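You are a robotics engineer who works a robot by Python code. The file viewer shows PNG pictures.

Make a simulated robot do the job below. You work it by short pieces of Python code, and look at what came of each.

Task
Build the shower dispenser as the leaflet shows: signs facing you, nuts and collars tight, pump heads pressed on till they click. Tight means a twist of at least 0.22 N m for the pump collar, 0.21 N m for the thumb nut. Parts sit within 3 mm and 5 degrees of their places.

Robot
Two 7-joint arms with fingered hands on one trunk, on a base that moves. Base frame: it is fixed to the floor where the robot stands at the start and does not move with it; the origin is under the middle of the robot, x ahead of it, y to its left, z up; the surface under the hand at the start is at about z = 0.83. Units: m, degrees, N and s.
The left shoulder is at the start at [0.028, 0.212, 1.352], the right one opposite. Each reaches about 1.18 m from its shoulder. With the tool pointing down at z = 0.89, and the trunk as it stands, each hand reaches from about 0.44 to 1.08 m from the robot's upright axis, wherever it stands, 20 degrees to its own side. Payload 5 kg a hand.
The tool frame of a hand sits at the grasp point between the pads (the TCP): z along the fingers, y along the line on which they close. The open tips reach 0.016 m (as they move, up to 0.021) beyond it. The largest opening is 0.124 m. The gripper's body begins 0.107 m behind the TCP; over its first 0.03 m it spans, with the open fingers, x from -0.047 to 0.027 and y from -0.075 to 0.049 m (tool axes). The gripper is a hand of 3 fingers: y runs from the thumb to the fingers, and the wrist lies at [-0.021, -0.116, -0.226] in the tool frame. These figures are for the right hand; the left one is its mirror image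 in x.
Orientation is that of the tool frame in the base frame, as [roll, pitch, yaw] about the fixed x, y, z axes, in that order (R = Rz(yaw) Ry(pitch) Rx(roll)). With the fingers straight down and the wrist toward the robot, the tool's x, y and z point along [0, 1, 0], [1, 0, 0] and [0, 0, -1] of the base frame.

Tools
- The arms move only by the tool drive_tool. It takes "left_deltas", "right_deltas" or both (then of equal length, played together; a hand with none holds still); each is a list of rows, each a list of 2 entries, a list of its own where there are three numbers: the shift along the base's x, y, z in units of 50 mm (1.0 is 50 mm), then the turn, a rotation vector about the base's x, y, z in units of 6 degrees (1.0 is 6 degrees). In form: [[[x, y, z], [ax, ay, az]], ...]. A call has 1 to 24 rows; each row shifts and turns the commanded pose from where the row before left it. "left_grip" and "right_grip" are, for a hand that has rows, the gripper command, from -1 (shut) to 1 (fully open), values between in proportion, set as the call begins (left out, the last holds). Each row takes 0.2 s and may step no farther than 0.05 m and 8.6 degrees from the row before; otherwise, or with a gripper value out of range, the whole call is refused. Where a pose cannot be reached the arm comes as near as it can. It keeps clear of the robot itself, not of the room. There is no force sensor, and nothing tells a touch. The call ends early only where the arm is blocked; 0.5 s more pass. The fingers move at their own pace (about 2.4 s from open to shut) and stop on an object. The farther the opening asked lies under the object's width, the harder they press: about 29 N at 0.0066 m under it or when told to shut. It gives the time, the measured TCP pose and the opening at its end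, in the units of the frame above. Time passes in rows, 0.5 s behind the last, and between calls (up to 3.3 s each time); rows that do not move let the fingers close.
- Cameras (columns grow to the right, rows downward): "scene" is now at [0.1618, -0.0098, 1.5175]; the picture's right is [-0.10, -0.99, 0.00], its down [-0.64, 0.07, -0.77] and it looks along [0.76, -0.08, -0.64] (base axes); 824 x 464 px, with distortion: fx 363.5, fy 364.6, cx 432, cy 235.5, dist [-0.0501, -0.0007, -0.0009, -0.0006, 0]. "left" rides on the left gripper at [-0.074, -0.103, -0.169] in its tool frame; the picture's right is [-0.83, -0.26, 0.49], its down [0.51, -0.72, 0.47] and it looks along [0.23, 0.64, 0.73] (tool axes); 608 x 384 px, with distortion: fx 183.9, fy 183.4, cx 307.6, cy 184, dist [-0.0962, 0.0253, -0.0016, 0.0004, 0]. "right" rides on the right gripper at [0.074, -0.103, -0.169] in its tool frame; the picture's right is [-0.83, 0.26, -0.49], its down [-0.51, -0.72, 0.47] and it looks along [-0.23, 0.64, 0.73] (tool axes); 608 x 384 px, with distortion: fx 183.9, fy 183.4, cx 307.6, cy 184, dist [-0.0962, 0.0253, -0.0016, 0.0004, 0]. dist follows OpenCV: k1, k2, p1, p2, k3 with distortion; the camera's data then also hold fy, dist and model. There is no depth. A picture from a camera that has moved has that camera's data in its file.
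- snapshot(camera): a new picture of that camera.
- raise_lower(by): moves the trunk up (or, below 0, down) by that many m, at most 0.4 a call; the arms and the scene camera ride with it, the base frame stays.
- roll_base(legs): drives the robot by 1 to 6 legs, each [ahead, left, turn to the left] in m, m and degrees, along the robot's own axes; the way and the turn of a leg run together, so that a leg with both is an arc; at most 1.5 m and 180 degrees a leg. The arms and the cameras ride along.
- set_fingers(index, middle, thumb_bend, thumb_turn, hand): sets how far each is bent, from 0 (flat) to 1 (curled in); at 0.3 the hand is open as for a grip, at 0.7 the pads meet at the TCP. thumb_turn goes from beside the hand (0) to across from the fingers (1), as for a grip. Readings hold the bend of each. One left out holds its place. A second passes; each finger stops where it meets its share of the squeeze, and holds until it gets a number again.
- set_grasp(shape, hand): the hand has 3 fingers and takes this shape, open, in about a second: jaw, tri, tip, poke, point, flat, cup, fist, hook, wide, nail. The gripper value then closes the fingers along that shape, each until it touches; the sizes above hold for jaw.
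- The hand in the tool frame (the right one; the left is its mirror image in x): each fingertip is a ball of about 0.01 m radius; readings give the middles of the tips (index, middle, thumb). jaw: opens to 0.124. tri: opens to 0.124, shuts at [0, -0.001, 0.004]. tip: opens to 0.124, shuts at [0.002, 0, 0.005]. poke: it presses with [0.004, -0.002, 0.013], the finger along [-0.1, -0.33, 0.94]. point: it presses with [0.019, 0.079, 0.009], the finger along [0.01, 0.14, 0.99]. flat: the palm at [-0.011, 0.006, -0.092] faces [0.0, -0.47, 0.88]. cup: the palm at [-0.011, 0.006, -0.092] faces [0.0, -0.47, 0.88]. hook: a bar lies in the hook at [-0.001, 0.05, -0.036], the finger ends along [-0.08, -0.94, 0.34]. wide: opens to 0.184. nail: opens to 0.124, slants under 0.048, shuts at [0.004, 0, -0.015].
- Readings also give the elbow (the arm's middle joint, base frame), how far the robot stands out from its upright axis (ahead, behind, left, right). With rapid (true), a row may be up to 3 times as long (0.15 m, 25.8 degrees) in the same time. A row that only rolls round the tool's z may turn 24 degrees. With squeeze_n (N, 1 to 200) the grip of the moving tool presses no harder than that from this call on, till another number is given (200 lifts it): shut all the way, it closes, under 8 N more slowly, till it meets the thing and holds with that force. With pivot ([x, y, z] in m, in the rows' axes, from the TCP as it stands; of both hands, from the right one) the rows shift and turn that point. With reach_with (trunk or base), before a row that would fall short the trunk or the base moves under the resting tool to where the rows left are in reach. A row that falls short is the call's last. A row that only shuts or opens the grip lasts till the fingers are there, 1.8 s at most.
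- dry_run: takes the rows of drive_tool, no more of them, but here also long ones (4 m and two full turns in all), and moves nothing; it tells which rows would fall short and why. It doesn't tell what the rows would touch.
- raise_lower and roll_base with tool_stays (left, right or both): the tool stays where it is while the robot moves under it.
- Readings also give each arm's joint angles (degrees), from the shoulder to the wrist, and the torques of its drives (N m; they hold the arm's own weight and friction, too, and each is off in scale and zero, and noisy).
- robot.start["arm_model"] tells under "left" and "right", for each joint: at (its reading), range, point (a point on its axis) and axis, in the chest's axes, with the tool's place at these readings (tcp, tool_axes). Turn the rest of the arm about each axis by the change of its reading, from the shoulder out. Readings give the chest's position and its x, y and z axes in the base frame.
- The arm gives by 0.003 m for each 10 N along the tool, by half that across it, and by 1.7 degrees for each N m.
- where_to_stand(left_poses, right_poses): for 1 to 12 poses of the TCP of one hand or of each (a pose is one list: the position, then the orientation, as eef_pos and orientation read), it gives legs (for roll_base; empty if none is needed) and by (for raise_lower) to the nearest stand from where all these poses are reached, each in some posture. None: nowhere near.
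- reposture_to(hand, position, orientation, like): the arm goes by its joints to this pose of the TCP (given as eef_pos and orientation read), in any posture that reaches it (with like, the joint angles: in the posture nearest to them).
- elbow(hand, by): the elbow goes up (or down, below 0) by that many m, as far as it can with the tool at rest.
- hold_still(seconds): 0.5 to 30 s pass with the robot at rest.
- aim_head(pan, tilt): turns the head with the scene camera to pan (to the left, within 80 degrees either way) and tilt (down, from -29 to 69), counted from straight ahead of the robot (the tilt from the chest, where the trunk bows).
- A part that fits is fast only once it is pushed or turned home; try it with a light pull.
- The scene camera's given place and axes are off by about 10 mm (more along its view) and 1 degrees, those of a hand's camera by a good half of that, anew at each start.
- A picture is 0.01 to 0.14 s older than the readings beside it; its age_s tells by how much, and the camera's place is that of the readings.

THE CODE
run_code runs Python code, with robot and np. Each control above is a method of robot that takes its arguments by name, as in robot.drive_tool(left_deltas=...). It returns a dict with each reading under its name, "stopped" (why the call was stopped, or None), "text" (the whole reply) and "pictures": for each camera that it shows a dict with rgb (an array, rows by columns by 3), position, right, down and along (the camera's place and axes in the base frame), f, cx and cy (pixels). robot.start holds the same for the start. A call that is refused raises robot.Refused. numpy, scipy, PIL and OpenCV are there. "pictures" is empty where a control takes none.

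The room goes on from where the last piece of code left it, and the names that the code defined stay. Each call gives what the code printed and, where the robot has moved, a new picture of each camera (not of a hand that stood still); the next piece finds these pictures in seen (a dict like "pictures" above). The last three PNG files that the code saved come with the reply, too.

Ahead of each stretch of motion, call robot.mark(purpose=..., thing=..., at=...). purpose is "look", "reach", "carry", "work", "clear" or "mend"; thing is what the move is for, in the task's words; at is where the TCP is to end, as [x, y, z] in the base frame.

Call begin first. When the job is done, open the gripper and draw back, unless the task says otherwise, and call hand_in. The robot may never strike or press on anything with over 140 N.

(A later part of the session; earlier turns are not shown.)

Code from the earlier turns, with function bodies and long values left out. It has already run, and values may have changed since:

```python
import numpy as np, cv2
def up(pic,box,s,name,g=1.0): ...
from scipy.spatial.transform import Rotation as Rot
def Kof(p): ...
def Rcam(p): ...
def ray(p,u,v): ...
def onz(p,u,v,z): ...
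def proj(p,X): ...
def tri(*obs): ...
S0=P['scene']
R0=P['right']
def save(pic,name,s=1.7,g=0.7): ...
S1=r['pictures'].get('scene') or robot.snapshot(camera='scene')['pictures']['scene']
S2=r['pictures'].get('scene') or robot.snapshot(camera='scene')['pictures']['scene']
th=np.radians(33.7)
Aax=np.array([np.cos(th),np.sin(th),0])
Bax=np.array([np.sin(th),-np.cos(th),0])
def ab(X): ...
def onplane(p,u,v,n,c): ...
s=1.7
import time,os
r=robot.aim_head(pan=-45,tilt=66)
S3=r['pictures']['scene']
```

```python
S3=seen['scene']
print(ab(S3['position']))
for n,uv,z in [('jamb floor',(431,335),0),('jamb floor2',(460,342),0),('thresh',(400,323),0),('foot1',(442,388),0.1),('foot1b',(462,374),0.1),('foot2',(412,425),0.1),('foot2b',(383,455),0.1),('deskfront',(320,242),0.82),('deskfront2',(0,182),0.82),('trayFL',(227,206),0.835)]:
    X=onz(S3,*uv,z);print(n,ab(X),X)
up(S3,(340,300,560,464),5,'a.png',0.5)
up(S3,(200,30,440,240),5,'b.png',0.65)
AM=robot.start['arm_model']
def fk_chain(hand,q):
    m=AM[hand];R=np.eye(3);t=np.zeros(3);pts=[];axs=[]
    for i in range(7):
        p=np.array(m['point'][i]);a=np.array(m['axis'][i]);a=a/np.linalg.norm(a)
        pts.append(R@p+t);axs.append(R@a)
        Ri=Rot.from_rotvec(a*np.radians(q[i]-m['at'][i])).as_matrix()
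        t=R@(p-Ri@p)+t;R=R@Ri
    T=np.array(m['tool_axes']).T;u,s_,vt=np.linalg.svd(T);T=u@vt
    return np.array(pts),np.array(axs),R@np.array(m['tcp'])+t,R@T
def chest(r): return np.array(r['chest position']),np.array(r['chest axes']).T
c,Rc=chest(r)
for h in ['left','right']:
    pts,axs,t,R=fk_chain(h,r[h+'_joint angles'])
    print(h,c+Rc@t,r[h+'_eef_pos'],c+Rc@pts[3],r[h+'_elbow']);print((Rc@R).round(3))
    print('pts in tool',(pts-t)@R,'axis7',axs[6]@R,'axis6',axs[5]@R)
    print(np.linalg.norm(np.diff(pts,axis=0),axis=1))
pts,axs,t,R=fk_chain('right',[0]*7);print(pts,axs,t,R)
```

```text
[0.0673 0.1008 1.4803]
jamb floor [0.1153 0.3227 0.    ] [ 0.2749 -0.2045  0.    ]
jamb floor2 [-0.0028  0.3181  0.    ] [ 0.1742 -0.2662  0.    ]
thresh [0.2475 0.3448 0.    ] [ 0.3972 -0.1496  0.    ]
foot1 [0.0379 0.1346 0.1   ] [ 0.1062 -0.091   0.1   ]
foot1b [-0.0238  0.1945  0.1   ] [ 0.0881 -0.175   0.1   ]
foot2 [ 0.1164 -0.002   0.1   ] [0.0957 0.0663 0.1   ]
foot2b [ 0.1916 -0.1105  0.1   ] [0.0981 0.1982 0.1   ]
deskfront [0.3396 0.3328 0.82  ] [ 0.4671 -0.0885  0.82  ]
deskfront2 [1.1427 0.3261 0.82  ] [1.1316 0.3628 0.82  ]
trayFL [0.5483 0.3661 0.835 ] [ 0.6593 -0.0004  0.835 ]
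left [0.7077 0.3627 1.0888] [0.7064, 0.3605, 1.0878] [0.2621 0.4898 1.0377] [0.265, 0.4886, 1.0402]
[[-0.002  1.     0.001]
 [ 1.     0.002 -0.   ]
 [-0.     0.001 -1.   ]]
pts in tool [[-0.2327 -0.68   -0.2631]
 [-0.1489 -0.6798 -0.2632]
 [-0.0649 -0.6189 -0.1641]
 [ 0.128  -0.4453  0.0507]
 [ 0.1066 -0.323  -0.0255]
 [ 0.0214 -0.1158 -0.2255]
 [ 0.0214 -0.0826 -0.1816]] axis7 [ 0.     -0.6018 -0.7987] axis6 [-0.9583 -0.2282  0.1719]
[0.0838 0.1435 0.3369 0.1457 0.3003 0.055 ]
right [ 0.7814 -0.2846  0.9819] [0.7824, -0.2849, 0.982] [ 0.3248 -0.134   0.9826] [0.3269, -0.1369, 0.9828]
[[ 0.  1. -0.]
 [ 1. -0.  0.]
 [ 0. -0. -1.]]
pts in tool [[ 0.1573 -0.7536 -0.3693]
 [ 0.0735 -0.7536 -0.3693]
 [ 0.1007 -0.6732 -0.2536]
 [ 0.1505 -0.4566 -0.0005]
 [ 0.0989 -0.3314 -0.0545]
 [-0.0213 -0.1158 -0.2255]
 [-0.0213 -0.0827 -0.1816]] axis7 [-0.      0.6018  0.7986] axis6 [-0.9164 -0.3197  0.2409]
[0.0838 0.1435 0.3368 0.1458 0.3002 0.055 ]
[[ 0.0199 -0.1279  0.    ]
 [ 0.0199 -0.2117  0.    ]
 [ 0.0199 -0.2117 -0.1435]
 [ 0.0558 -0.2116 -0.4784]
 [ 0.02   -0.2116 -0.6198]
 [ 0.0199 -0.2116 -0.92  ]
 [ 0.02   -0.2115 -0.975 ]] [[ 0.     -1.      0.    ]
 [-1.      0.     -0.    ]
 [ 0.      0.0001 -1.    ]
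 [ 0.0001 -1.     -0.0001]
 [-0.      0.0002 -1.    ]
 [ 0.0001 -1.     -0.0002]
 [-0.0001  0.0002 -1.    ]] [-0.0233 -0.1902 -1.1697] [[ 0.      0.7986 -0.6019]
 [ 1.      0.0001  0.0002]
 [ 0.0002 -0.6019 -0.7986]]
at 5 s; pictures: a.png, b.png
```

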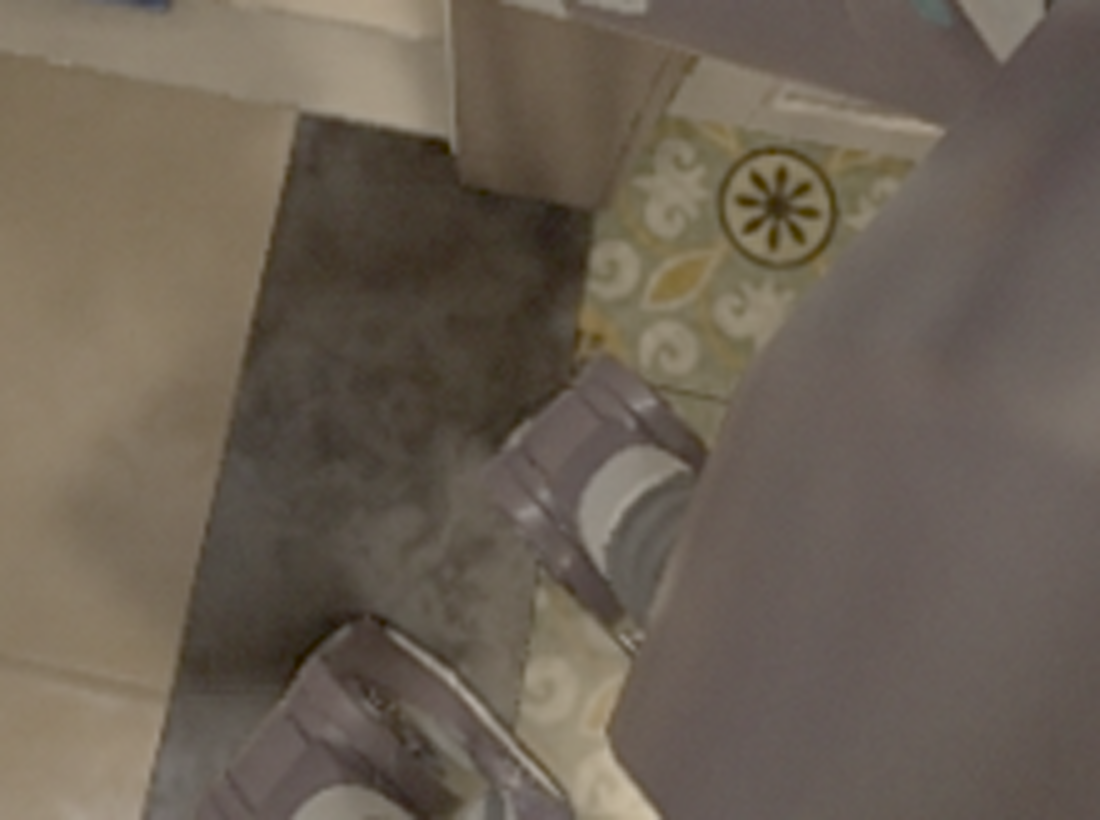

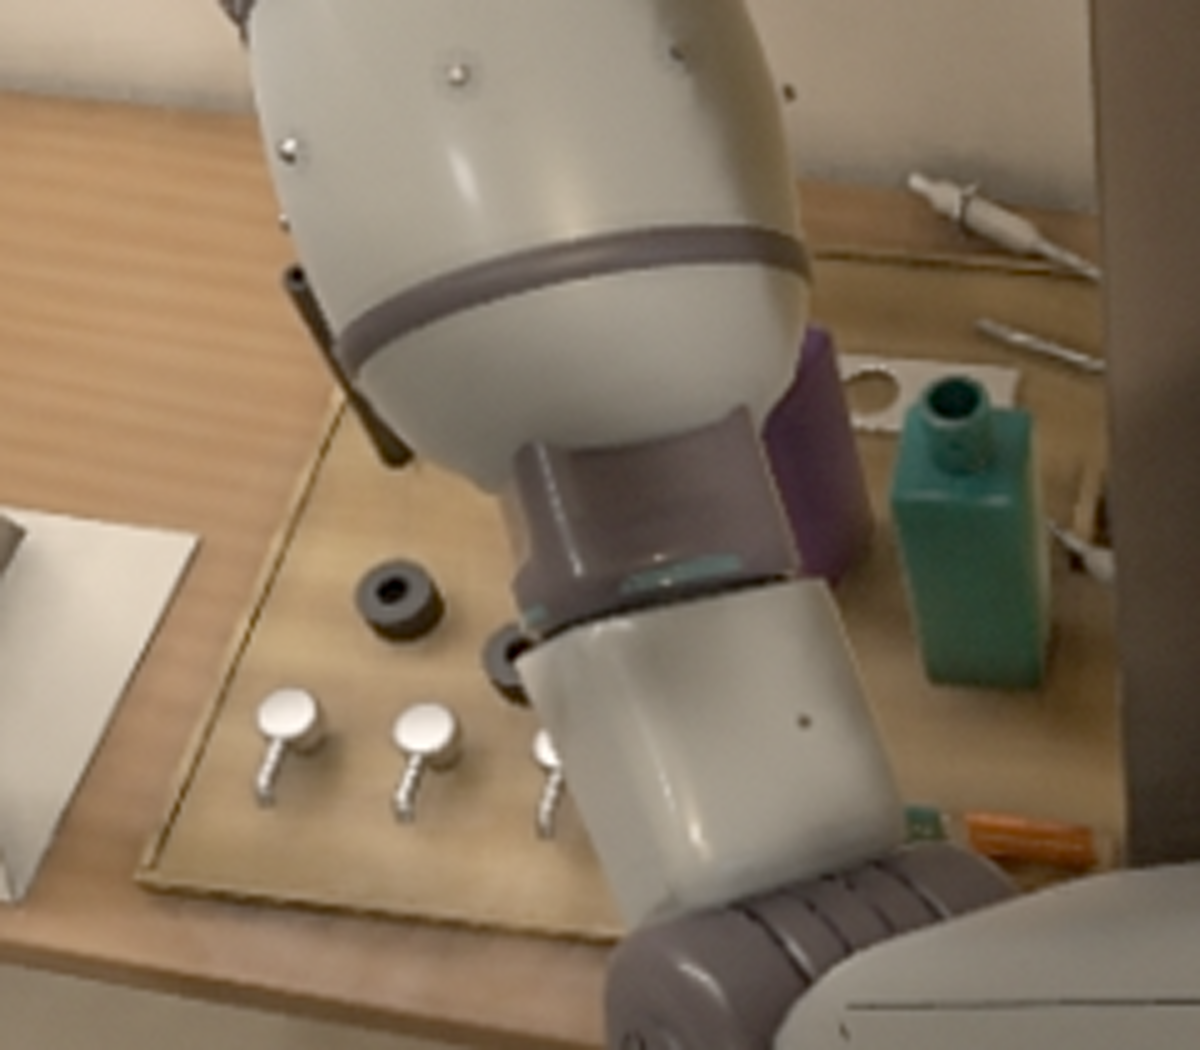

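```python
src='''
import numpy as np
from scipy.spatial.transform import Rotation as Rot
from scipy.optimize import least_squares
# shelf frame (right handed): U = to the right along the shelf (-a), V = into the shelf (b), z up.  I give places as (a,b,z).
def W(p): return Aax*p[0]+Bax*p[1]+np.array([0,0,p[2]])
MAB=np.stack([Aax,Bax,[0,0,1.]],0)   # base->(a,b,z), a mirror
def rv(ax,deg): ax=np.array(ax,float); return Rot.from_rotvec(ax/np.linalg.norm(ax)*np.radians(deg)).as_matrix()
R_DOWN=np.stack([Aax,Bax,[0,0,-1.]],1)
def ori(yaw=0,tx=0,ty=0):
    "fingers down, wrist to the aisle; yaw ccw from above; tx>0 brings the wrist over the TCP; ty>0 leans the wrist to tool +x (left)"
    return rv([0,0,1],yaw)@R_DOWN@rv([1,0,0],tx)@rv([0,1,0],-ty)
def _skew(a): return np.array([[0,-a[2],a[1]],[a[2],0,-a[0]],[-a[1],a[0],0]])
_M={}
for h in AM:
    m=AM[h];ax=np.array(m['axis']);ax/=np.linalg.norm(ax,axis=1)[:,None]
    T=np.array(m['tool_axes']).T;u,s_,vt=np.linalg.svd(T)
    _M[h]=dict(p=np.array(m['point']),ax=ax,K=[_skew(a) for a in ax],at=np.array(m['at']),tcp=np.array(m['tcp']),T=u@vt,rng=np.array(m['range']))
def fk(h,q,ch):
    m=_M[h];R=ch[1].copy();t=ch[0].copy();pts=np.zeros((7,3));axs=np.zeros((7,3))
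    for i in range(7):
        p=m['p'][i];pts[i]=R@p+t;axs[i]=R@m['ax'][i]
        an=np.radians(q[i]-m['at'][i]);K=m['K'][i];Ri=np.eye(3)+np.sin(an)*K+(1-np.cos(an))*K@K
        t=R@(p-Ri@p)+t;R=R@Ri
    return pts,axs,R@m['tcp']+t,R@m['T']
def jac(pts,axs,t): return np.vstack([np.cross(axs,t-pts).T,axs.T])
def swivel(h,pts):
    s,e,w=pts[1],pts[3],pts[5];n=(w-s)/np.linalg.norm(w-s)
    d=np.array([0,0,-1.]);d=d-n*(d@n);d/=np.linalg.norm(d)
    o=np.cross(n,d)*(-1 if h=='right' else 1)
    return np.degrees(np.arctan2((e-s)@o,(e-s)@d))
def logR(R): return Rot.from_matrix(R).as_rotvec()
def ik(h,p,R,ch,q0,sw=None,it=60):
    q=np.array(q0,float);rng=_M[h]['rng']
    for k in range(it):
        pts,axs,t,Rt=fk(h,q,ch);J=jac(pts,axs,t)
        e=np.r_[p-t,logR(R@Rt.T)];w=np.array([1,1,1,.3,.3,.3])
        J=J*w[:,None];e=e*w
        if sw is not None:
            s0=swivel(h,pts);g=np.zeros(7)
            for j in range(4):
                q2=q.copy();q2[j]+=0.1;g[j]=(((swivel(h,fk(h,q2,ch)[0])-s0+180)%360)-180)/0.1
            J=np.vstack([J,0.2*g]);e=np.r_[e,0.2*np.radians(((sw-s0+180)%360)-180)]
        if np.linalg.norm(e)<1e-4: return q,True
        dq=J.T@np.linalg.solve(J@J.T+1e-4*np.eye(len(e)),e);dq=np.degrees(dq)
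        mx=np.abs(dq).max()
        if mx>20:dq*=20/mx
        q=np.clip(q+dq,rng[:,0]+1,rng[:,1]-1)
    return q,False
def ik_any(h,p,R,ch,sw,q0=None):
    sg=1 if h=='right' else -1
    seeds=([q0] if q0 is not None else [])+[[45,20,0,95,0,-80,0],[40,60,-50*sg,90,40*sg,-60,20*sg],[40,60,50*sg,90,-40*sg,-60,-20*sg],[80,60,70*sg,90,-90*sg,-40,0],[80,60,-70*sg,90,90*sg,-40,0]]
    for s in seeds:
        q,ok=ik(h,p,R,ch,s,sw,40)
        if ok: return q,True
    return q,False
def spheres(h,q,ch,gap=0.05):
    pts,axs,t,R=fk(h,q,ch);S=[];sg=1 if h=='right' else -1
    s,e,w=pts[1],pts[3],pts[5]
    for f in (0.3,0.55,0.8): S.append(('upper',s+(e-s)*f,0.06))
    S.append(('elbow',e,0.07))
    n=(w-pts[4])/np.linalg.norm(w-pts[4])
    for d,r_ in ((0.36,0.055),(0.30,0.058),(0.24,0.072),(0.19,0.077),(0.14,0.07),(0.07,0.045)): S.append(('fore',w-n*d,r_))
    S.append(('wrist',w,0.055))
    for nm,x,r_ in [('hand',(-0.021,-0.075,-0.172),0.04),('hand',(-0.015,-0.04,-0.125),0.038),('hand',(-0.01,0.01,-0.105),0.036),('hand',(-0.01,0.04,-0.075),0.028),('hand',(0,-0.045,-0.075),0.025),('cam',(0.074,-0.108,-0.175),0.028),('tip',(0,gap/2+0.012,-0.03),0.024),('tip',(0,-gap/2-0.012,-0.03),0.016)]:
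        S.append((nm,t+R@(np.array(x)*[sg,1,1]),r_))
    return S
def dbox(P_,lo,hi):
    d=np.maximum(np.maximum(np.array(lo)-P_,P_-np.array(hi)),0);dd=np.linalg.norm(d,axis=1)
    ins=np.minimum(P_-np.array(lo),np.array(hi)-P_).min(1)
    return np.where(dd>0,dd,-ins)
OBS={'back':([-1,0.81,0],[2,2,3]),'leftwall':([1.19,-2,0],[2,2,3]),'jamb':([-0.01,0.32,0],[0.115,2,3]),'upshelf':([0,0.585,1.35],[2,2,1.8]),'desk':([0,0.335,0],[2,2,0.83]),'opp':([0,-2,0],[2,-0.45,0.9]),'ljamb':([-0.01,-2,0],[0.115,-0.4,3])}
LEAF=dict(a0=0.575,a1=1.04,p0=np.array([0.365,0.82]),p1=np.array([0.497,1.10]))
def dleaf(P_):
    p0,p1=LEAF['p0'],LEAF['p1'];v=p1-p0
    tt=np.clip(((P_[:,1:]-p0)@v)/(v@v),0,1);d2=np.linalg.norm(P_[:,1:]-p0-tt[:,None]*v,axis=1)
    da=np.maximum(np.maximum(LEAF['a0']-P_[:,0],P_[:,0]-LEAF['a1']),0)
    return np.hypot(d2,da)
EXTRA={'traystuff':([0.18,0.48,0],[0.54,0.78,0.97])}
def clearance(h,q,ch,gap=0.05,full=False):
    S=spheres(h,q,ch,gap);P_=np.array([s[1] for s in S])@MAB.T;r_=np.array([s[2] for s in S]);nm=[s[0] for s in S]
    arm=np.array([n in('upper','elbow','fore','wrist') for n in nm]);tip=np.array([n=='tip' for n in nm])
    out=[]
    for k,(lo,hi) in OBS.items():
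        d=dbox(P_,lo,hi)-r_
        if k=='desk': d=np.where(tip,9,d)
        i=d.argmin();out.append((round(float(d[i]),3),k,nm[i]))
    for k,(lo,hi) in EXTRA.items():
        d=np.where(arm,dbox(P_,lo,hi)-r_,9);i=d.argmin();out.append((round(float(d[i]),3),k,nm[i]))
    d=dleaf(P_)-r_;i=d.argmin();out.append((round(float(d[i]),3),'leaflet',nm[i]))
    out.sort()
    return out[:3] if full else out[0]
def stand_chest(a,b,turn,z=1.356):
    "turn: heading, ccw from facing the shelf"
    Rz=rv([0,0,1],33.7-90+turn);return W([a,b,0])+Rz@np.array([0.007,0,z]),Rz@rv([0,1,0],13.4)
'''
open('kin.py','w').write(src);exec(src)
print((ori(0,20,0).T@np.array([0,0,1])), MAB@ori(0,20,0)@np.array([-0.021,-0.116,-0.226]),MAB@ori(0,0,20)@np.array([-0.021,-0.116,-0.226]),MAB@ori(30,0,0)@np.array([-0.021,-0.116,-0.226]))
ch=chest(r)
print(clearance('right',r['right_joint angles'],ch,full=True),swivel('right',fk('right',r['right_joint angles'],ch)[0]),swivel('left',fk('left',r['left_joint angles'],ch)[0]))
d=robot.dry_run(right_deltas=[[[-2,1,1],[0,0,0]],[[-1,1,1],[0,0,3]]]);print(d)
for n,uv in dict(fr=(207.5,79),br=(248.5,97),fl=(238.5,35.5),bl=(267,50),rodR=(236.5,85),rodL=(256.5,45)).items(): print(n,ab(onz(R0,*uv,0.84)))
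```

```text
[ 0.     -0.342  -0.9397] [-0.021  -0.0317  0.252 ] [ 0.0576 -0.116   0.2196] [-0.0762 -0.09    0.226 ]
[(-0.006, 'jamb', 'upper'), (0.034, 'traystuff', 'fore'), (0.081, 'back', 'hand')] -21.870965052694263 33.85173875038855
{'stopped': None, 'text': 'every row is in reach\nright fingertips at the last pose, as now bent (base frame): [[0.696, -0.155, 1.078], [0.704, -0.179, 1.077], [0.563, -0.208, 1.08]]', 'every row is in reach': '', 'right fingertips at the last pose, as now bent (base frame)': [[0.696, -0.155, 1.078], [0.704, -0.179, 1.077], [0.563, -0.208, 1.08]], 'pictures': {}}
fr [0.9076 0.5748 0.84  ]
br [0.8777 0.6739 0.84  ]
fl [1.2014 0.6668 0.84  ]
bl [1.1797 0.7682 0.84  ]
rodR [0.9152 0.6451 0.84  ]
rodL [1.1852 0.7292 0.84  ]
at 5 s; pictures: scene
```

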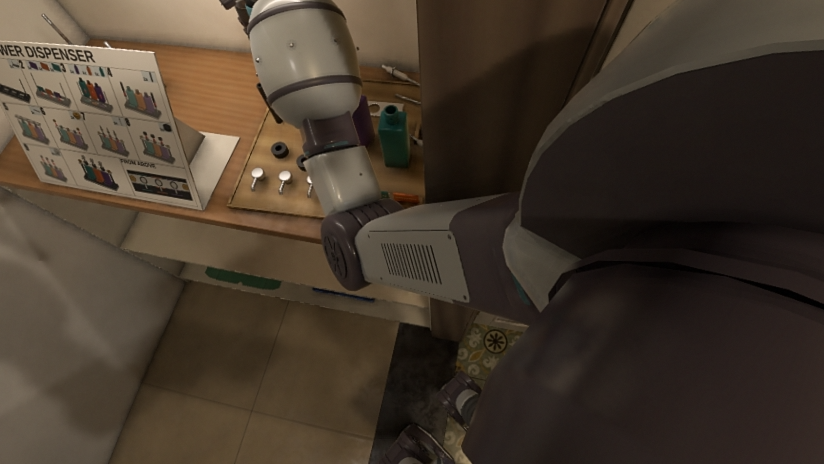

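```python
keys={'signR':([0.18,0.41,0.865],(-15,20,0)),'head':([0.49,0.44,0.85],(0,0,0)),'pumpR':([0.16,0.56,0.84],(-30,0,0)),'nut':([0.48,0.72,0.84],(0,0,0)),
'rod':([0.875,0.632,0.95],(70,0,0)),'signL':([0.80,0.625,0.885],(0,20,0)),'bottleL':([0.80,0.67,0.98],(0,0,0)),'scr+90':([0.855,0.67,0.985],(90,0,0)),'scr-90':([0.855,0.67,0.985],(-90,0,0)),'scrR+90':([0.60,0.67,0.985],(90,0,0)),'scrR-90':([0.60,0.67,0.985],(-90,0,0))}
sws=np.arange(-30,151,15)
def table(h,st,keys=keys):
    ch=stand_chest(*st);print(h,st,' '*3,' '.join('%4d'%s for s in sws))
    for k,(p,o) in keys.items():
        q0=None;row=[]
        for sw in sws:
            q,ok=ik_any(h,W(p),ori(*o),ch,sw,q0)
            if ok: q0=q;row.append('%4d'%(1000*clearance(h,q,ch)[0]))
            else: row.append('   .')
        print('%-26s'%k,' '.join(row))
t0=time.time()
table('right',(0.55,-0.12,0));table('right',(0.62,-0.05,0));table('left',(0.42,-0.12,0));print(time.time()-t0)
```

```text
right (0.55, -0.12, 0)      -30  -15    0   15   30   45   60   75   90  105  120  135  150
signR                        -2   -2   -2   -2   -2  -15  -27  -35  -40  -40  -55  -72  -82
head                          .   61   61   61   61   61   61   18  -28  -52  -58    .    .
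pumpR                       -12  -12  -12  -12  -12  -36  -56  -70  -78  -91 -106 -105  -77
nut                           .  -15  -18  -16  -14   -4    9  -25  -38  -25    4   22    .
rod                           .    .    .  -44  -45  -33  -13   10   10   10   10   10    .
signL                         .    .    .  -62  -60  -55  -43  -22    3   23   37   48    .
bottleL                       .    .    .  -11  -14  -12    4   28   57   49   33   29   33
scr+90                        .    .    .   -4    4   18   36   53   36   20    5    .    .
scr-90                        .    .    .    .    .    .    .    .    .    .    .    .    .
scrR+90                       .   26   52   64   64   64   39   19   14   11  -15    .    .
scrR-90                       .    .    .    .    .    .    .    .   38   19   -1  -14    .
right (0.62, -0.05, 0)      -30  -15    0   15   30   45   60   75   90  105  120  135  150
signR                        -2   -2   -2   -2   -2   -4  -15  -25  -32  -34  -44  -65  -79
head                          .   61   61   61   61   61   61   35  -20  -59  -63    .    .
pumpR                       -12  -12  -12  -12  -12  -19  -41  -58  -67  -80 -100 -101  -85
nut                           .  -27  -31  -28  -26  -15    2  -41  -54  -41   -8   22    .
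rod                           .    .  -59  -69  -73  -57  -20   10   10   10   -5  -22  -26
signL                         .    .  -69  -64  -76  -69  -53  -20   12   39   24    3    .
bottleL                       .    .  -23  -33  -41  -39  -14   22   56   21    0   -7    2
scr+90                        .    .  -65  -54  -33   -5   30   64   34   -2  -36    .    .
scr-90                        .    .    .    .    .    .    .    .   37   20    .    .    .
scrR+90                       .    .   29   33   50   63   20   -7  -15   -4  -32    .    .
scrR-90                       .    .    .    .    .    .    .    .    .   -2  -34  -50    .
left (0.42, -0.12, 0)      -30  -15    0   15   30   45   60   75   90  105  120  135  150
signR                         .    .  -24  -24  -24  -24  -24  -24  -24  -24  -24  -24  -24
head                          .   40   40   40   40   40   40   40   40   40   40    .    .
pumpR                         .    .    3    3    3    3    3    3    3    3    3    3    .
nut                           .  -15  -30  -56  -63  -66  -67  -68  -57  -27   -8    9    .
rod                         -41  -38  -34  -28  -21  -14   -2   15   36   52   52    .    .
signL                       -67  -63  -58  -51  -44  -37  -30  -18    0   21   41    .    .
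bottleL                     -20  -19  -14   -6    3   15   29   48   57   57   57   57   50
scr+90                      -45  -56  -57  -52    .    .    .   30   38   38   17   -2    .
scr-90                        .    .    .  -18   -8    4   21   41   53   37   22    .    .
scrR+90                       .   17    .    .    .    .    .    .   38   18   -7  -23    .
scrR-90                       .    .  -50  -45  -36  -19    7   36   49   22   -3    .    .
40.45743775367737
at 5 s; pictures: none, as the robot has not moved
```

```python
src2='''
def _rm(a,an):
    K=_skew(a);an=np.asarray(an)[...,None,None];return np.eye(3)+np.sin(an)*K+(1-np.cos(an))*(K@K)
_Z={}
for h in AM:
    pts,axs,t,R=fk(h,np.zeros(7),(np.zeros(3),np.eye(3)))
    _Z[h]=dict(s=pts[1],e=pts[3],w=pts[5],ax=np.round(axs),t=t,R=R,wt=R.T@(pts[5]-t),p4=pts[4])
def _ang(a,u,v):
    return np.arctan2(np.cross(u,v)@a,np.sum(u*v,-1)-(u@a)*(v@a))
def aik(h,p,R,ch,sws):
    "closed form; returns q (n,7), ok (n), elbow, forearm direction, shoulder, wrist in base frame"
    Z=_Z[h];sws=np.radians(np.atleast_1d(sws).astype(float));c,Rc=ch;ax=Z['ax']
    w=p+R@Z['wt'];s=c+Rc@Z['s'];d=np.linalg.norm(w-s);n=(w-s)/d
    u0=Z['e']-Z['s'];f0=Z['w']-Z['e'];L1=np.linalg.norm(u0);L2=np.linalg.norm(f0)
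    cs=(d*d-L1*L1-L2*L2)/(2*L1*L2);reach=abs(cs)<1;cs=np.clip(cs,-1,1)
    q4=np.arccos(cs)-_ang(ax[3],u0,f0)
    R4=_rm(ax[3],q4);w1=u0+R4@f0;n1=w1/np.linalg.norm(w1);m1=u0-n1*(u0@n1);m1/=np.linalg.norm(m1)
    dn=np.array([0,0,-1.]);dn=dn-n*(dn@n);dn/=np.linalg.norm(dn);o=np.cross(n,dn)*(-1 if h=='right' else 1)
    m=np.cos(sws)[:,None]*dn+np.sin(sws)[:,None]*o
    F=np.stack([np.broadcast_to(n,m.shape),m,np.cross(n,m)],-1);F1=np.stack([n1,m1,np.cross(n1,m1)],-1)
    Rs=F@F1.T;e=s+Rs@u0;Rl=Rc.T@Rs
    v=Rl@ax[2]
    q2=np.arcsin(np.clip(v@np.cross(ax[1],ax[2]),-1,1));rng=_M[h]['rng'];best=None
    Rw=np.swapaxes(Rs@R4,1,2)@R@Z['R'].T;v7=Rw@ax[6]
    sol=[]
    for qq2 in (q2,np.pi-q2):
        R2=_rm(ax[1],qq2);q1=_ang(ax[0],R2@ax[2],v);R3=np.swapaxes(_rm(ax[0],q1)@R2,1,2)@Rl;x=np.array([1.,0,0]);q3=_ang(ax[2],np.broadcast_to(x,v.shape),R3@x)
        for sg in (-1,1):
            q6=sg*np.arccos(np.clip(v7@ax[4],-1,1));R6=_rm(ax[5],q6);q5=_ang(ax[4],R6@ax[6],v7);R7=np.swapaxes(_rm(ax[4],q5)@R6,1,2)@Rw;q7=_ang(ax[6],np.broadcast_to(x,v.shape),R7@x)
            sol.append(np.degrees(np.stack([q1,qq2,q3,np.full(len(q1),q4),q5,q6,q7],1)))
    sol=np.array(sol);mar=np.minimum(sol-rng[:,0],rng[:,1]-sol).min(-1)
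    return sol,(mar if reach else mar*0-99),e,(Rs@R4)@np.array([0,0,-1.]),s,w
HANDS=[((-0.021,-0.075,-0.172),0.04),((-0.015,-0.04,-0.125),0.038),((-0.01,0.01,-0.105),0.036),((-0.01,0.04,-0.075),0.028),((0,-0.045,-0.075),0.025),((0.074,-0.108,-0.175),0.028)]
def armclear(s,e,n,w):
    N=len(e);P_=[s+(e-s)*f for f in (0.3,0.55,0.8)]+[e]+[w-n*d for d in (0.36,0.30,0.24,0.19,0.14,0.07)]
    r_=np.array([.06,.06,.06,.07,.055,.058,.072,.077,.07,.045]);P_=np.stack(P_,1).reshape(-1,3)@MAB.T
    d=dleaf(P_)
    for lo,hi in list(OBS.values())+list(EXTRA.values()): d=np.minimum(d,dbox(P_,lo,hi))
    return (d.reshape(N,-1)-r_).min(1)
'''
open('kin2.py','w').write(src2);exec(src2)
ch=chest(r)
for h in ('left','right'):
    q=r[h+'_joint angles'];pts,axs,t,R=fk(h,q,ch);sol,mar,e,n,s_,w=aik(h,t,R,ch,[swivel(h,pts)]);print(q,sol[:,0].round(1),mar[:,0])
SW=np.arange(-30,171,5)
def score(h,ch,p,o):
    sol,mar,e,n,s_,w=aik(h,W(p),ori(*o),ch,SW);c=armclear(s_,e,n,w);return np.where(mar.max(0)>4,c,-0.2)
keys={'signR':([0.18,0.41,0.865],(-25,20,0)),'head':([0.49,0.44,0.85],(0,0,0)),'pumpR':([0.16,0.56,0.84],(-30,0,0)),'nut':([0.48,0.72,0.84],(0,0,0)),
'signL':([0.80,0.625,0.885],(0,20,0)),'signR2':([0.66,0.625,0.885],(0,20,0)),'bottleL':([0.80,0.67,0.98],(0,0,0)),'scr+70':([0.855,0.67,0.985],(70,0,0)),'scr-70':([0.855,0.67,0.985],(-70,0,0)),'scrR+70':([0.60,0.67,0.985],(70,0,0)),'scrR-70':([0.60,0.67,0.985],(-70,0,0))}
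for h in ('left','right'):
    res=[]
    for a in np.arange(0.15,0.85,0.07):
        for b in (-0.17,-0.1,-0.03,0.04,0.11):
            for tn in (-20,0,20,40,56):
                ch=stand_chest(a,b,tn,1.38);sc=np.array([score(h,ch,*v) for v in keys.values()])
                m=sc.max(1);res.append((round(float(np.minimum(m,0.05).mean()+m.min()),3),round(a,2),b,tn,(m*1000).astype(int).tolist(),SW[sc.argmax(1)].tolist()))
    res.sort(reverse=True);print(h,list(keys))
    for x in res[:10]:print(x)
```

```text
[44.9, 35.9, -6.5, 109.5, 34.9, -96.7, 16.6] [[  44.9   35.9   -6.5  109.5   34.9  -96.7   16.6]
 [  44.9   35.9   -6.5  109.5 -145.1   96.7 -163.4]
 [-135.1  144.1  173.5  109.5   34.9  -96.7   16.6]
 [-135.1  144.1  173.5  109.5 -145.1   96.7 -163.4]] [ 18.2989   8.6038 -69.0951 -69.0951]
[48.2, -10.9, 22.7, 97.6, -9.2, -91.3, -23.6] [[  48.2  -10.9   22.7   97.6   -9.2  -91.3  -23.6]
 [  48.2  -10.9   22.7   97.6  170.8   91.3  156.4]
 [-131.8  190.9 -157.3   97.6   -9.2  -91.3  -23.6]
 [-131.8  190.9 -157.3   97.6  170.8   91.3  156.4]] [ 12.1042  -6.8045 -65.7978 -65.7978]
left ['signR', 'head', 'pumpR', 'nut', 'signL', 'signR2', 'bottleL', 'scr+70', 'scr-70', 'scrR+70', 'scrR-70']
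(0.081, np.float64(0.22), -0.1, -20, [105, 155, 87, 32, 56, 56, 95, 73, 63, 63, 63], [30, 10, 110, 145, 145, 135, 120, 100, 90, 90, 90])
(0.078, np.float64(0.15), -0.03, -20, [106, 160, 67, 29, 57, 57, 96, 75, 60, 61, 64], [35, 35, 105, 140, 145, 135, 120, 100, 85, 90, 90])
(0.077, np.float64(0.36), 0.04, 20, [103, 163, 72, 28, 53, 52, 90, 68, 64, 52, 56], [15, -30, 105, 135, 130, 125, 110, 95, 90, 90, 90])
(0.077, np.float64(0.29), 0.11, 40, [103, 154, 73, 28, 52, 55, 93, 72, 65, 62, 61], [25, 0, 105, 140, 135, 130, 115, 95, 90, 90, 90])
(0.077, np.float64(0.22), -0.03, -20, [100, 158, 54, 28, 57, 56, 94, 72, 65, 61, 62], [20, 10, -20, 135, 140, 130, 115, 95, 90, 90, 90])
(0.077, np.float64(0.15), 0.04, -20, [105, 164, 51, 28, 57, 55, 94, 74, 62, 61, 63], [30, 45, -10, 135, 140, 130, 115, 100, 90, 90, 90])
(0.075, np.float64(0.36), 0.11, 40, [101, 161, 55, 27, 55, 54, 89, 70, 64, 55, 57], [15, -30, -20, 135, 135, 125, 110, 95, 90, 90, 90])
(0.073, np.float64(0.43), 0.11, 40, [102, 162, 48, 25, 55, 52, 85, 64, 64, 52, 53], [10, -30, -5, 130, 130, 120, 110, 95, 90, 85, 90])
(0.073, np.float64(0.43), 0.04, 20, [103, 161, 71, 24, 53, 52, 73, 62, 64, 54, 52], [10, -30, 105, 130, 130, 120, 115, 90, 90, 85, 90])
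(0.072, np.float64(0.43), -0.1, -20, [102, 156, 66, 24, 55, 52, 76, 62, 64, 53, 53], [10, -20, 105, 130, 130, 120, 115, 95, 90, 85, 90])
right ['signR', 'head', 'pumpR', 'nut', 'signL', 'signR2', 'bottleL', 'scr+70', 'scr-70', 'scrR+70', 'scrR-70']
(0.104, np.float64(0.71), -0.17, 0, [68, 180, 69, 98, 54, 53, 69, 55, 61, 103, 60], [-30, 55, -5, 135, 135, 130, 100, 85, 85, 50, 90])
(0.103, np.float64(0.78), -0.17, 0, [71, 188, 71, 97, 52, 55, 73, 56, 58, 99, 63], [-30, 60, 5, 135, 130, 135, 100, 85, 85, 55, 90])
(0.096, np.float64(0.78), -0.1, 0, [73, 187, 69, 96, 45, 54, 63, 50, 52, 107, 56], [-30, 60, 10, 125, 115, 120, 95, 85, 85, 55, 85])
(0.096, np.float64(0.71), -0.1, 0, [70, 176, 67, 80, 46, 51, 59, 53, 52, 105, 60], [-30, 55, 5, 130, 115, 115, 90, 80, 80, 50, 85])
(0.096, np.float64(0.71), -0.17, 20, [71, 179, 67, 88, 46, 50, 58, 52, 52, 108, 59], [-30, 55, 5, 130, 115, 115, 90, 80, 80, 50, 85])
(0.095, np.float64(0.78), -0.03, -20, [73, 187, 69, 98, 45, 53, 64, 50, 52, 106, 56], [-30, 60, 10, 130, 115, 120, 95, 85, 85, 55, 90])
(0.095, np.float64(0.78), -0.17, 20, [74, 189, 69, 99, 45, 53, 65, 51, 52, 103, 57], [-30, 60, 10, 130, 115, 120, 95, 85, 85, 55, 90])
(0.095, np.float64(0.64), -0.17, 20, [68, 163, 66, 62, 45, 52, 59, 55, 54, 93, 57], [-30, 45, 0, 130, 115, 115, 90, 80, 80, 45, 85])
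(0.094, np.float64(0.64), -0.1, 0, [67, 159, 65, 67, 44, 51, 60, 54, 55, 87, 56], [-30, 45, -5, 135, 115, 115, 90, 80, 80, 40, 85])
(0.089, np.float64(0.57), -0.17, 20, [64, 159, 65, 40, 47, 50, 60, 52, 59, 80, 53], [-30, -20, -10, 130, 120, 110, 90, 80, 85, 35, 85])
at 5 s; pictures: none, as the robot has not moved
```

```python
src3='''
def rpy(R): return Rot.from_matrix(R).as_euler('xyz',degrees=True).tolist()
def pose(h,rr=None):
    rr=rr or ST['r'];return np.array(rr[h+'_eef_pos']),Rot.from_euler('xyz',rr[h+'_orientation'],degrees=True).as_matrix()
def joints(h,rr=None): return np.array((rr or ST['r'])[h+'_joint angles'])
def solve(h,p,R,sw,ch=None,near=None):
    ch=ch or chest(ST['r']);sol,mar,e,n,s_,w=aik(h,p,R,ch,[sw]);sol=sol[:,0];mar=mar[:,0]
    if near is None: i=mar.argmax()
    else: i=(np.abs(sol-near).sum(1)+1000*(mar<0)).argmin()
    return sol[i],mar[i]
def jpath(h,q0,q1,ch=None,n=12,gap=0.05,show=True):
    ch=ch or chest(ST['r']);out=[]
    for f in np.linspace(0,1,n+1):
        q=q0+(q1-q0)*f;pts,axs,t,R=fk(h,q,ch);c=clearance(h,q,ch,gap);out.append(c)
        if show: print('%.2f'%f,'tcp',ab(t).round(3),'elb',ab(pts[3]).round(2),'sw %.0f'%swivel(h,pts),'tilt %.0f'%np.degrees(np.arccos(np.clip(-R[2,2],-1,1))),c)
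    return min(out)
def status(h='left'):
    rr=ST['r'];p,R=pose(h);q=joints(h);ch=chest(rr);pts=fk(h,q,ch)[0]
    print('t',rr['clock'],'stop',rr['stopped'],'|',h,'tcp',ab(p).round(4),'ori',unori(R).round(1),'gap',rr[h+'_finger_gap'],'sw %.0f'%swivel(h,pts),'q',q,'tq',rr[h+'_joint torques'],clearance(h,q,ch,rr[h+'_finger_gap']))
def unori(R):
    e=Rot.from_matrix(R_DOWN.T@R).as_euler('ZXY',degrees=True);return np.array([-e[0],e[1],-e[2]])
def do(name,**kw):
    rr=getattr(robot,name)(**kw)
    if 'left_eef_pos' in rr: ST['r']=rr;LOG.append((name,rr))
    if rr.get('stopped'): print('STOPPED',name,rr['stopped'])
    return rr
def snap(cam):
    rr=robot.snapshot(camera=cam);p=rr['pictures'][cam];p=dict(p);p['rd']=rr if 'left_eef_pos' in rr else ST['r'];p['cam']=cam;return p
'''
open('kin3.py','w').write(src3);exec(src3)
ST={'r':r};LOG=[]
print(unori(ori(30,20,10)))
x=robot.snapshot(camera='left');print(x.keys(),x['text'])
chF=stand_chest(0.36,0.04,20)
ch0=chest(r)
qL,m=solve('left',W([0.84,0.50,1.18]),ori(-20,0,0),100,chF);print(qL,m)
jpath('left',joints('left'),qL,gap=0.12)
for f in np.linspace(0,1,6):
    chf=stand_chest(0.36*f,0.04*f,56.5-36.5*f);pts,axs,t,R=fk('left',qL,chf)
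    pr,Rr=pose('right');out=[]
    for sw in (-22,0,20):
        qr,m=solve('right',pr,Rr,sw,chf,joints('right'));out.append((int(m),clearance('right',qr,chf,0.12)))
    print(ab(t).round(3),clearance('left',qL,chf,0.12),out)
```

```text
[30. 20. 10.]
dict_keys(['stopped', 'text', 'taken', 'pictures']) taken
[-36.4979 108.1555  50.7189 119.3986  97.4527 -46.8771   3.9279] 24.60138926340987
0.00 tcp [0.79  0.091 1.089] elb [ 0.49 -0.26  1.04] sw 34 tilt 0 (0.163, 'opp', 'elbow')
0.08 tcp [0.797 0.026 1.067] elb [ 0.47 -0.33  1.04] sw 38 tilt 0 (0.119, 'opp', 'elbow')
0.17 tcp [ 0.8   -0.034  1.059] elb [ 0.45 -0.38  1.06] sw 44 tilt 0 (0.102, 'opp', 'elbow')
0.25 tcp [ 0.799 -0.084  1.062] elb [ 0.43 -0.44  1.09] sw 50 tilt 1 (0.117, 'opp', 'elbow')
0.33 tcp [ 0.797 -0.122  1.076] elb [ 0.42 -0.48  1.12] sw 56 tilt 2 (0.12, 'ljamb', 'upper')
0.42 tcp [ 0.793 -0.146  1.096] elb [ 0.41 -0.51  1.17] sw 62 tilt 4 (0.11, 'ljamb', 'upper')
0.50 tcp [ 0.789 -0.153  1.12 ] elb [ 0.41 -0.54  1.21] sw 68 tilt 5 (0.104, 'ljamb', 'upper')
0.58 tcp [ 0.782 -0.144  1.144] elb [ 0.41 -0.55  1.26] sw 75 tilt 7 (0.102, 'ljamb', 'upper')
0.67 tcp [ 0.772 -0.12   1.165] elb [ 0.42 -0.55  1.31] sw 80 tilt 7 (0.104, 'ljamb', 'upper')
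0.75 tcp [ 0.757 -0.081  1.18 ] elb [ 0.44 -0.54  1.36] sw 86 tilt 7 (0.11, 'ljamb', 'upper')
0.83 tcp [ 0.734 -0.031  1.188] elb [ 0.46 -0.52  1.4 ] sw 91 tilt 6 (0.119, 'ljamb', 'upper')
0.92 tcp [0.703 0.026 1.188] elb [ 0.48 -0.49  1.43] sw 96 tilt 4 (0.131, 'ljamb', 'upper')
1.00 tcp [0.661 0.087 1.18 ] elb [ 0.51 -0.45  1.45] sw 100 tilt 0 (0.145, 'ljamb', 'upper')
[0.659 0.084 1.18 ] (0.143, 'ljamb', 'upper') [(12, (-0.007, 'jamb', 'upper')), (23, (-0.081, 'jamb', 'upper')), (26, (-0.121, 'jamb', 'elbow'))]
[0.715 0.175 1.18 ] (0.245, 'ljamb', 'upper') [(9, (0.02, 'jamb', 'upper')), (20, (-0.072, 'jamb', 'upper')), (24, (-0.13, 'jamb', 'elbow'))]
[0.761 0.264 1.18 ] (0.171, 'leaflet', 'tip') [(6, (0.024, 'traystuff', 'fore')), (18, (-0.047, 'jamb', 'upper')), (22, (-0.117, 'jamb', 'upper'))]
[0.796 0.348 1.18 ] (0.11, 'leaflet', 'tip') [(5, (0.021, 'traystuff', 'fore')), (16, (-0.016, 'traystuff', 'fore')), (21, (-0.096, 'jamb', 'elbow'))]
[0.823 0.427 1.18 ] (0.086, 'leaflet', 'tip') [(4, (0.018, 'traystuff', 'fore')), (14, (-0.012, 'traystuff', 'fore')), (20, (-0.074, 'jamb', 'elbow'))]
[0.84 0.5  1.18] (0.061, 'upshelf', 'hand') [(3, (0.016, 'traystuff', 'fore')), (12, (-0.007, 'traystuff', 'fore')), (19, (-0.048, 'jamb', 'elbow'))]
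at 5 s; pictures: none, as the robot has not moved
```

```python
SF=(0.32,-0.04,0)
chF=stand_chest(*SF)
def rollchk(h,q,gap=0.12):
    out=[]
    for f in np.linspace(0,1,9):
        tn=56.5*(1-f)
        # arc
        c=arc(f);out.append(clearance(h,q,stand_chest(c[0],c[1],tn),gap))
    return out
D=W([SF[0],SF[1],0]);thT=np.radians(-56.5)
vb=rv([0,0,1],28.25)@D*(thT/2)/np.sin(thT/2);print('leg',vb)
def arc(f):
    if f==0:return np.zeros(3)
    t_=thT*f;return ab(rv([0,0,1],np.degrees(t_/2))@vb*f*np.sin(t_/2)/(t_/2))
print([arc(f).round(2) for f in np.linspace(0,1,5)])
q0=joints('right');res=[]
for x_ in (0.56,0.62):
  for y_ in (-0.1,-0.02):
    for sw in (-45,-35,-25):
      for tx in (0,-15):
        R=rv([0,0,1],56.3+10)@ori(0,tx,0)
        q,m=solve('right',np.array([x_,y_,1.06]),R,sw,ch0,q0)
        if m<2: continue
        c1=min(clearance('right',q0+(q-q0)*f,ch0,0.12) for f in (0.15,0.3,0.5,0.75));c2=min(rollchk('right',q))
        print(x_,y_,sw,tx,q.round(0),int(m),c1,c2)
qL,m=solve('left',W([0.80,0.49,1.18]),ori(-20,0,0),100,chF);print(qL,m,rollchk('left',qL))
jpath('left',joints('left'),qL,gap=0.12,n=6)
```

```text
leg [0.12   0.3138 0.    ]
[array([0., 0., 0.]), array([ 0.07, -0.04,  0.  ]), array([ 0.15, -0.06,  0.  ]), array([ 0.24, -0.06,  0.  ]), array([ 0.32, -0.04,  0.  ])]
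[ 41.343  103.1751 -29.0668 120.2259  97.0492 -46.8488   4.6042] 23.77407646714505 [(0.093, 'ljamb', 'upper'), (0.148, 'ljamb', 'upper'), (0.212, 'ljamb', 'upper'), (0.28, 'ljamb', 'upper'), (0.246, 'leaflet', 'tip'), (0.176, 'leaflet', 'tip'), (0.117, 'leaflet', 'tip'), (0.087, 'leaflet', 'tip'), (0.069, 'upshelf', 'hand')]
0.00 tcp [0.79  0.091 1.089] elb [ 0.49 -0.26  1.04] sw 34 tilt 0 (0.163, 'opp', 'elbow')
0.17 tcp [0.794 0.061 1.106] elb [ 0.5  -0.34  1.09] sw 45 tilt 4 (0.147, 'opp', 'elbow')
0.33 tcp [0.786 0.03  1.12 ] elb [ 0.5  -0.41  1.15] sw 57 tilt 6 (0.152, 'ljamb', 'upper')
0.50 tcp [ 0.771 -0.002  1.132] elb [ 0.49 -0.47  1.21] sw 68 tilt 6 (0.136, 'ljamb', 'upper')
0.67 tcp [ 0.751 -0.036  1.144] elb [ 0.46 -0.51  1.29] sw 79 tilt 5 (0.121, 'ljamb', 'upper')
0.83 tcp [ 0.729 -0.071  1.16 ] elb [ 0.43 -0.54  1.37] sw 90 tilt 2 (0.108, 'ljamb', 'upper')
1.00 tcp [ 0.709 -0.105  1.18 ] elb [ 0.39 -0.56  1.45] sw 100 tilt 0 (0.096, 'ljamb', 'upper')
at 5 s; pictures: none, as the robot has not moved
```

```python
res=[]
for x_ in (0.55,0.6,0.65):
  for y_ in (-0.15,-0.08,0.0,0.08):
   for z_ in (1.04,1.1):
    for sw in (-20,-10,0,10,20):
      for tx in (0,-15):
        R=rv([0,0,1],56.3+15)@ori(0,tx,0)
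        q,m=solve('right',np.array([x_,y_,z_]),R,sw,ch0,q0)
        if m<3: continue
        c1=min(clearance('right',q0+(q-q0)*f,ch0,0.12) for f in (0.3,0.6));c2=min(rollchk('right',q))
        res.append((min(c1[0]+0.02,c2[0]),x_,y_,z_,sw,tx,q.round(0),int(m),c1,c2))
res.sort(key=lambda x:-x[0])
for x in res[:12]:print(x)
```

```text
(0.032, 0.55, 0.08, 1.1, -10, -15, array([ 26., -18., -27., 133., -18., -99.,  -1.]), 5, (0.012, 'leaflet', 'tip'), (0.065, 'leaflet', 'tip'))
(0.03, 0.6, 0.0, 1.04, -10, -15, array([ 24., -13., -14., 130.,  -7., -91.,  -7.]), 10, (0.01, 'jamb', 'elbow'), (0.044, 'leaflet', 'tip'))
(0.028, 0.55, 0.0, 1.04, -10, -15, array([ 19., -12., -18., 136.,  -9., -92.,  -6.]), 7, (0.008, 'jamb', 'elbow'), (0.05, 'jamb', 'fore'))
(0.028, 0.55, 0.08, 1.1, 0, -15, array([  30.,  -10.,  -30.,  133.,  -14., -102.,    8.]), 10, (0.008, 'jamb', 'elbow'), (0.054, 'jamb', 'elbow'))
(0.027, 0.65, 0.0, 1.1, -10, -15, array([ 34., -15., -11., 125.,  -7., -96.,  -8.]), 7, (0.007, 'leaflet', 'tip'), (0.031, 'leaflet', 'tip'))
(0.02, 0.6, 0.0, 1.04, -10, 0, array([  32.,  -15.,  -13.,  123.,  -10., -108.,   -7.]), 7, (0.0, 'leaflet', 'hand'), (0.029, 'leaflet', 'tip'))
(0.019, 0.55, 0.0, 1.04, -10, 0, array([  28.,  -15.,  -16.,  130.,  -11., -110.,   -7.]), 4, (-0.001, 'leaflet', 'tip'), (0.071, 'jamb', 'fore'))
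(0.016, 0.55, 0.0, 1.1, 0, -15, array([  29.,   -6.,  -21.,  138.,   -6., -103.,    3.]), 5, (-0.004, 'jamb', 'elbow'), (0.025, 'jamb', 'elbow'))
(0.016, 0.6, 0.08, 1.1, -10, -15, array([ 30., -19., -23., 127., -16., -96.,  -2.]), 4, (-0.004, 'leaflet', 'tip'), (0.034, 'leaflet', 'tip'))
(0.015, 0.55, 0.0, 1.04, 0, 0, array([  30.,   -6.,  -20.,  130.,   -4., -111.,    3.]), 3, (-0.005, 'jamb', 'elbow'), (0.019, 'jamb', 'elbow'))
(0.014, 0.55, 0.0, 1.1, -10, -15, array([  26.,  -15.,  -17.,  138.,  -10., -102.,   -7.]), 5, (-0.006, 'leaflet', 'tip'), (0.064, 'jamb', 'fore'))
(0.014, 0.55, 0.08, 1.04, -10, 0, array([  28.,  -18.,  -24.,  125.,  -17., -108.,   -1.]), 4, (-0.006, 'leaflet', 'tip'), (0.034, 'leaflet', 'tip'))
at 5 s; pictures: none, as the robot has not moved
```

```python
res=[]
for x_ in (0.54,0.57,0.6):
  for y_ in (-0.02,0.01,0.04):
   for z_ in (1.04,1.07):
    for sw in (-17,-13,-9):
      for tx,yw in ((-15,0),(-25,0),(-25,15),(-15,-15)):
        R=rv([0,0,1],56.3+yw)@ori(0,tx,0)
        q,m=solve('right',np.array([x_,y_,z_]),R,sw,ch0,q0)
        if m<3: continue
        c1=min(clearance('right',q0+(q-q0)*f,ch0,0.12) for f in (0.3,0.45,0.6,0.8));c2=min(rollchk('right',q))
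        res.append((min(c1[0]+0.02,c2[0]),x_,y_,z_,sw,tx,yw,q.round(1),int(m),c1,c2))
res.sort(key=lambda x:-x[0])
for x in res[:8]:print(x)
qR=res[0][7]
jpath('right',q0,qR,ch0,gap=0.12);print(rollchk('right',qR))
```

```text
(0.049, 0.57, -0.02, 1.04, -17, -15, -15, array([ 17.7, -19.7, -22.6, 131.2, -41.3, -89.8,  12.4]), 3, (0.029, 'jamb', 'elbow'), (0.087, 'leaflet', 'tip'))
(0.048, 0.54, -0.02, 1.04, -17, -15, -15, array([ 14.8, -18.7, -25.3, 134.7, -42.7, -91. ,  12.9]), 4, (0.028, 'jamb', 'elbow'), (0.11, 'jamb', 'upper'))
(0.044, 0.54, -0.02, 1.04, -17, -15, 0, array([ 14.7, -17.7, -19.7, 137.6, -26.3, -89.9,  -0.4]), 5, (0.024, 'jamb', 'elbow'), (0.087, 'jamb', 'fore'))
(0.043, 0.54, -0.02, 1.07, -13, -15, -15, array([ 19.4, -17.4, -26.6, 135.8, -42.4, -97.1,  12.9]), 5, (0.023, 'jamb', 'elbow'), (0.1, 'jamb', 'upper'))
(0.043, 0.57, -0.02, 1.04, -17, -15, 0, array([ 17.7, -18.5, -17.3, 134. , -25.1, -88.9,  -1. ]), 4, (0.023, 'leaflet', 'tip'), (0.079, 'leaflet', 'tip'))
(0.043, 0.57, -0.02, 1.07, -13, -15, -15, array([ 22.1, -18.1, -24. , 132.2, -40.9, -95.7,  12.7]), 4, (0.023, 'leaflet', 'tip'), (0.093, 'leaflet', 'tip'))
(0.041999999999999996, 0.54, -0.02, 1.07, -17, -25, 0, array([ 11.3, -16.4, -22.4, 141. , -27.6, -80.3,   0.6]), 3, (0.022, 'leaflet', 'tip'), (0.09, 'jamb', 'fore'))
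(0.041999999999999996, 0.57, -0.02, 1.04, -17, -25, 0, array([ 11.4, -16. , -19.5, 136.1, -25.4, -75.2,   1.5]), 7, (0.022, 'jamb', 'elbow'), (0.083, 'jamb', 'fore'))
0.00 tcp [0.492 0.67  0.982] elb [0.2  0.29 0.98] sw -22 tilt 0 (-0.006, 'jamb', 'upper')
0.08 tcp [0.493 0.647 0.98 ] elb [0.19 0.28 0.97] sw -20 tilt 2 (0.003, 'jamb', 'upper')
0.17 tcp [0.493 0.622 0.98 ] elb [0.18 0.26 0.96] sw -19 tilt 4 (0.015, 'jamb', 'upper')
0.25 tcp [0.494 0.596 0.98 ] elb [0.17 0.24 0.95] sw -17 tilt 6 (0.023, 'jamb', 'elbow')
0.33 tcp [0.494 0.568 0.982] elb [0.16 0.23 0.94] sw -16 tilt 7 (0.033, 'jamb', 'elbow')
0.42 tcp [0.494 0.54  0.985] elb [0.14 0.21 0.94] sw -15 tilt 8 (0.046, 'jamb', 'elbow')
0.50 tcp [0.493 0.51  0.989] elb [0.13 0.19 0.93] sw -15 tilt 9 (0.043, 'leaflet', 'hand')
0.58 tcp [0.491 0.481 0.994] elb [0.12 0.17 0.92] sw -15 tilt 10 (0.035, 'leaflet', 'hand')
0.67 tcp [0.488 0.45  1.001] elb [0.11 0.15 0.92] sw -15 tilt 11 (0.018, 'leaflet', 'tip')
0.75 tcp [0.484 0.42  1.009] elb [0.1  0.14 0.91] sw -15 tilt 12 (0.019, 'leaflet', 'tip')
0.83 tcp [0.479 0.39  1.018] elb [0.08 0.12 0.91] sw -15 tilt 13 (0.04, 'leaflet', 'tip')
0.92 tcp [0.472 0.361 1.028] elb [0.07 0.1  0.91] sw -16 tilt 14 (0.069, 'leaflet', 'tip')
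1.00 tcp [0.463 0.333 1.04 ] elb [0.06 0.08 0.91] sw -17 tilt 15 (0.1, 'leaflet', 'tip')
[(0.101, 'leaflet', 'tip'), (0.087, 'leaflet', 'tip'), (0.088, 'leaflet', 'tip'), (0.105, 'leaflet', 'tip'), (0.132, 'leaflet', 'tip'), (0.137, 'jamb', 'fore'), (0.138, 'jamb', 'fore'), (0.138, 'jamb', 'fore'), (0.137, 'jamb', 'fore')]
at 5 s; pictures: none, as the robot has not moved
```

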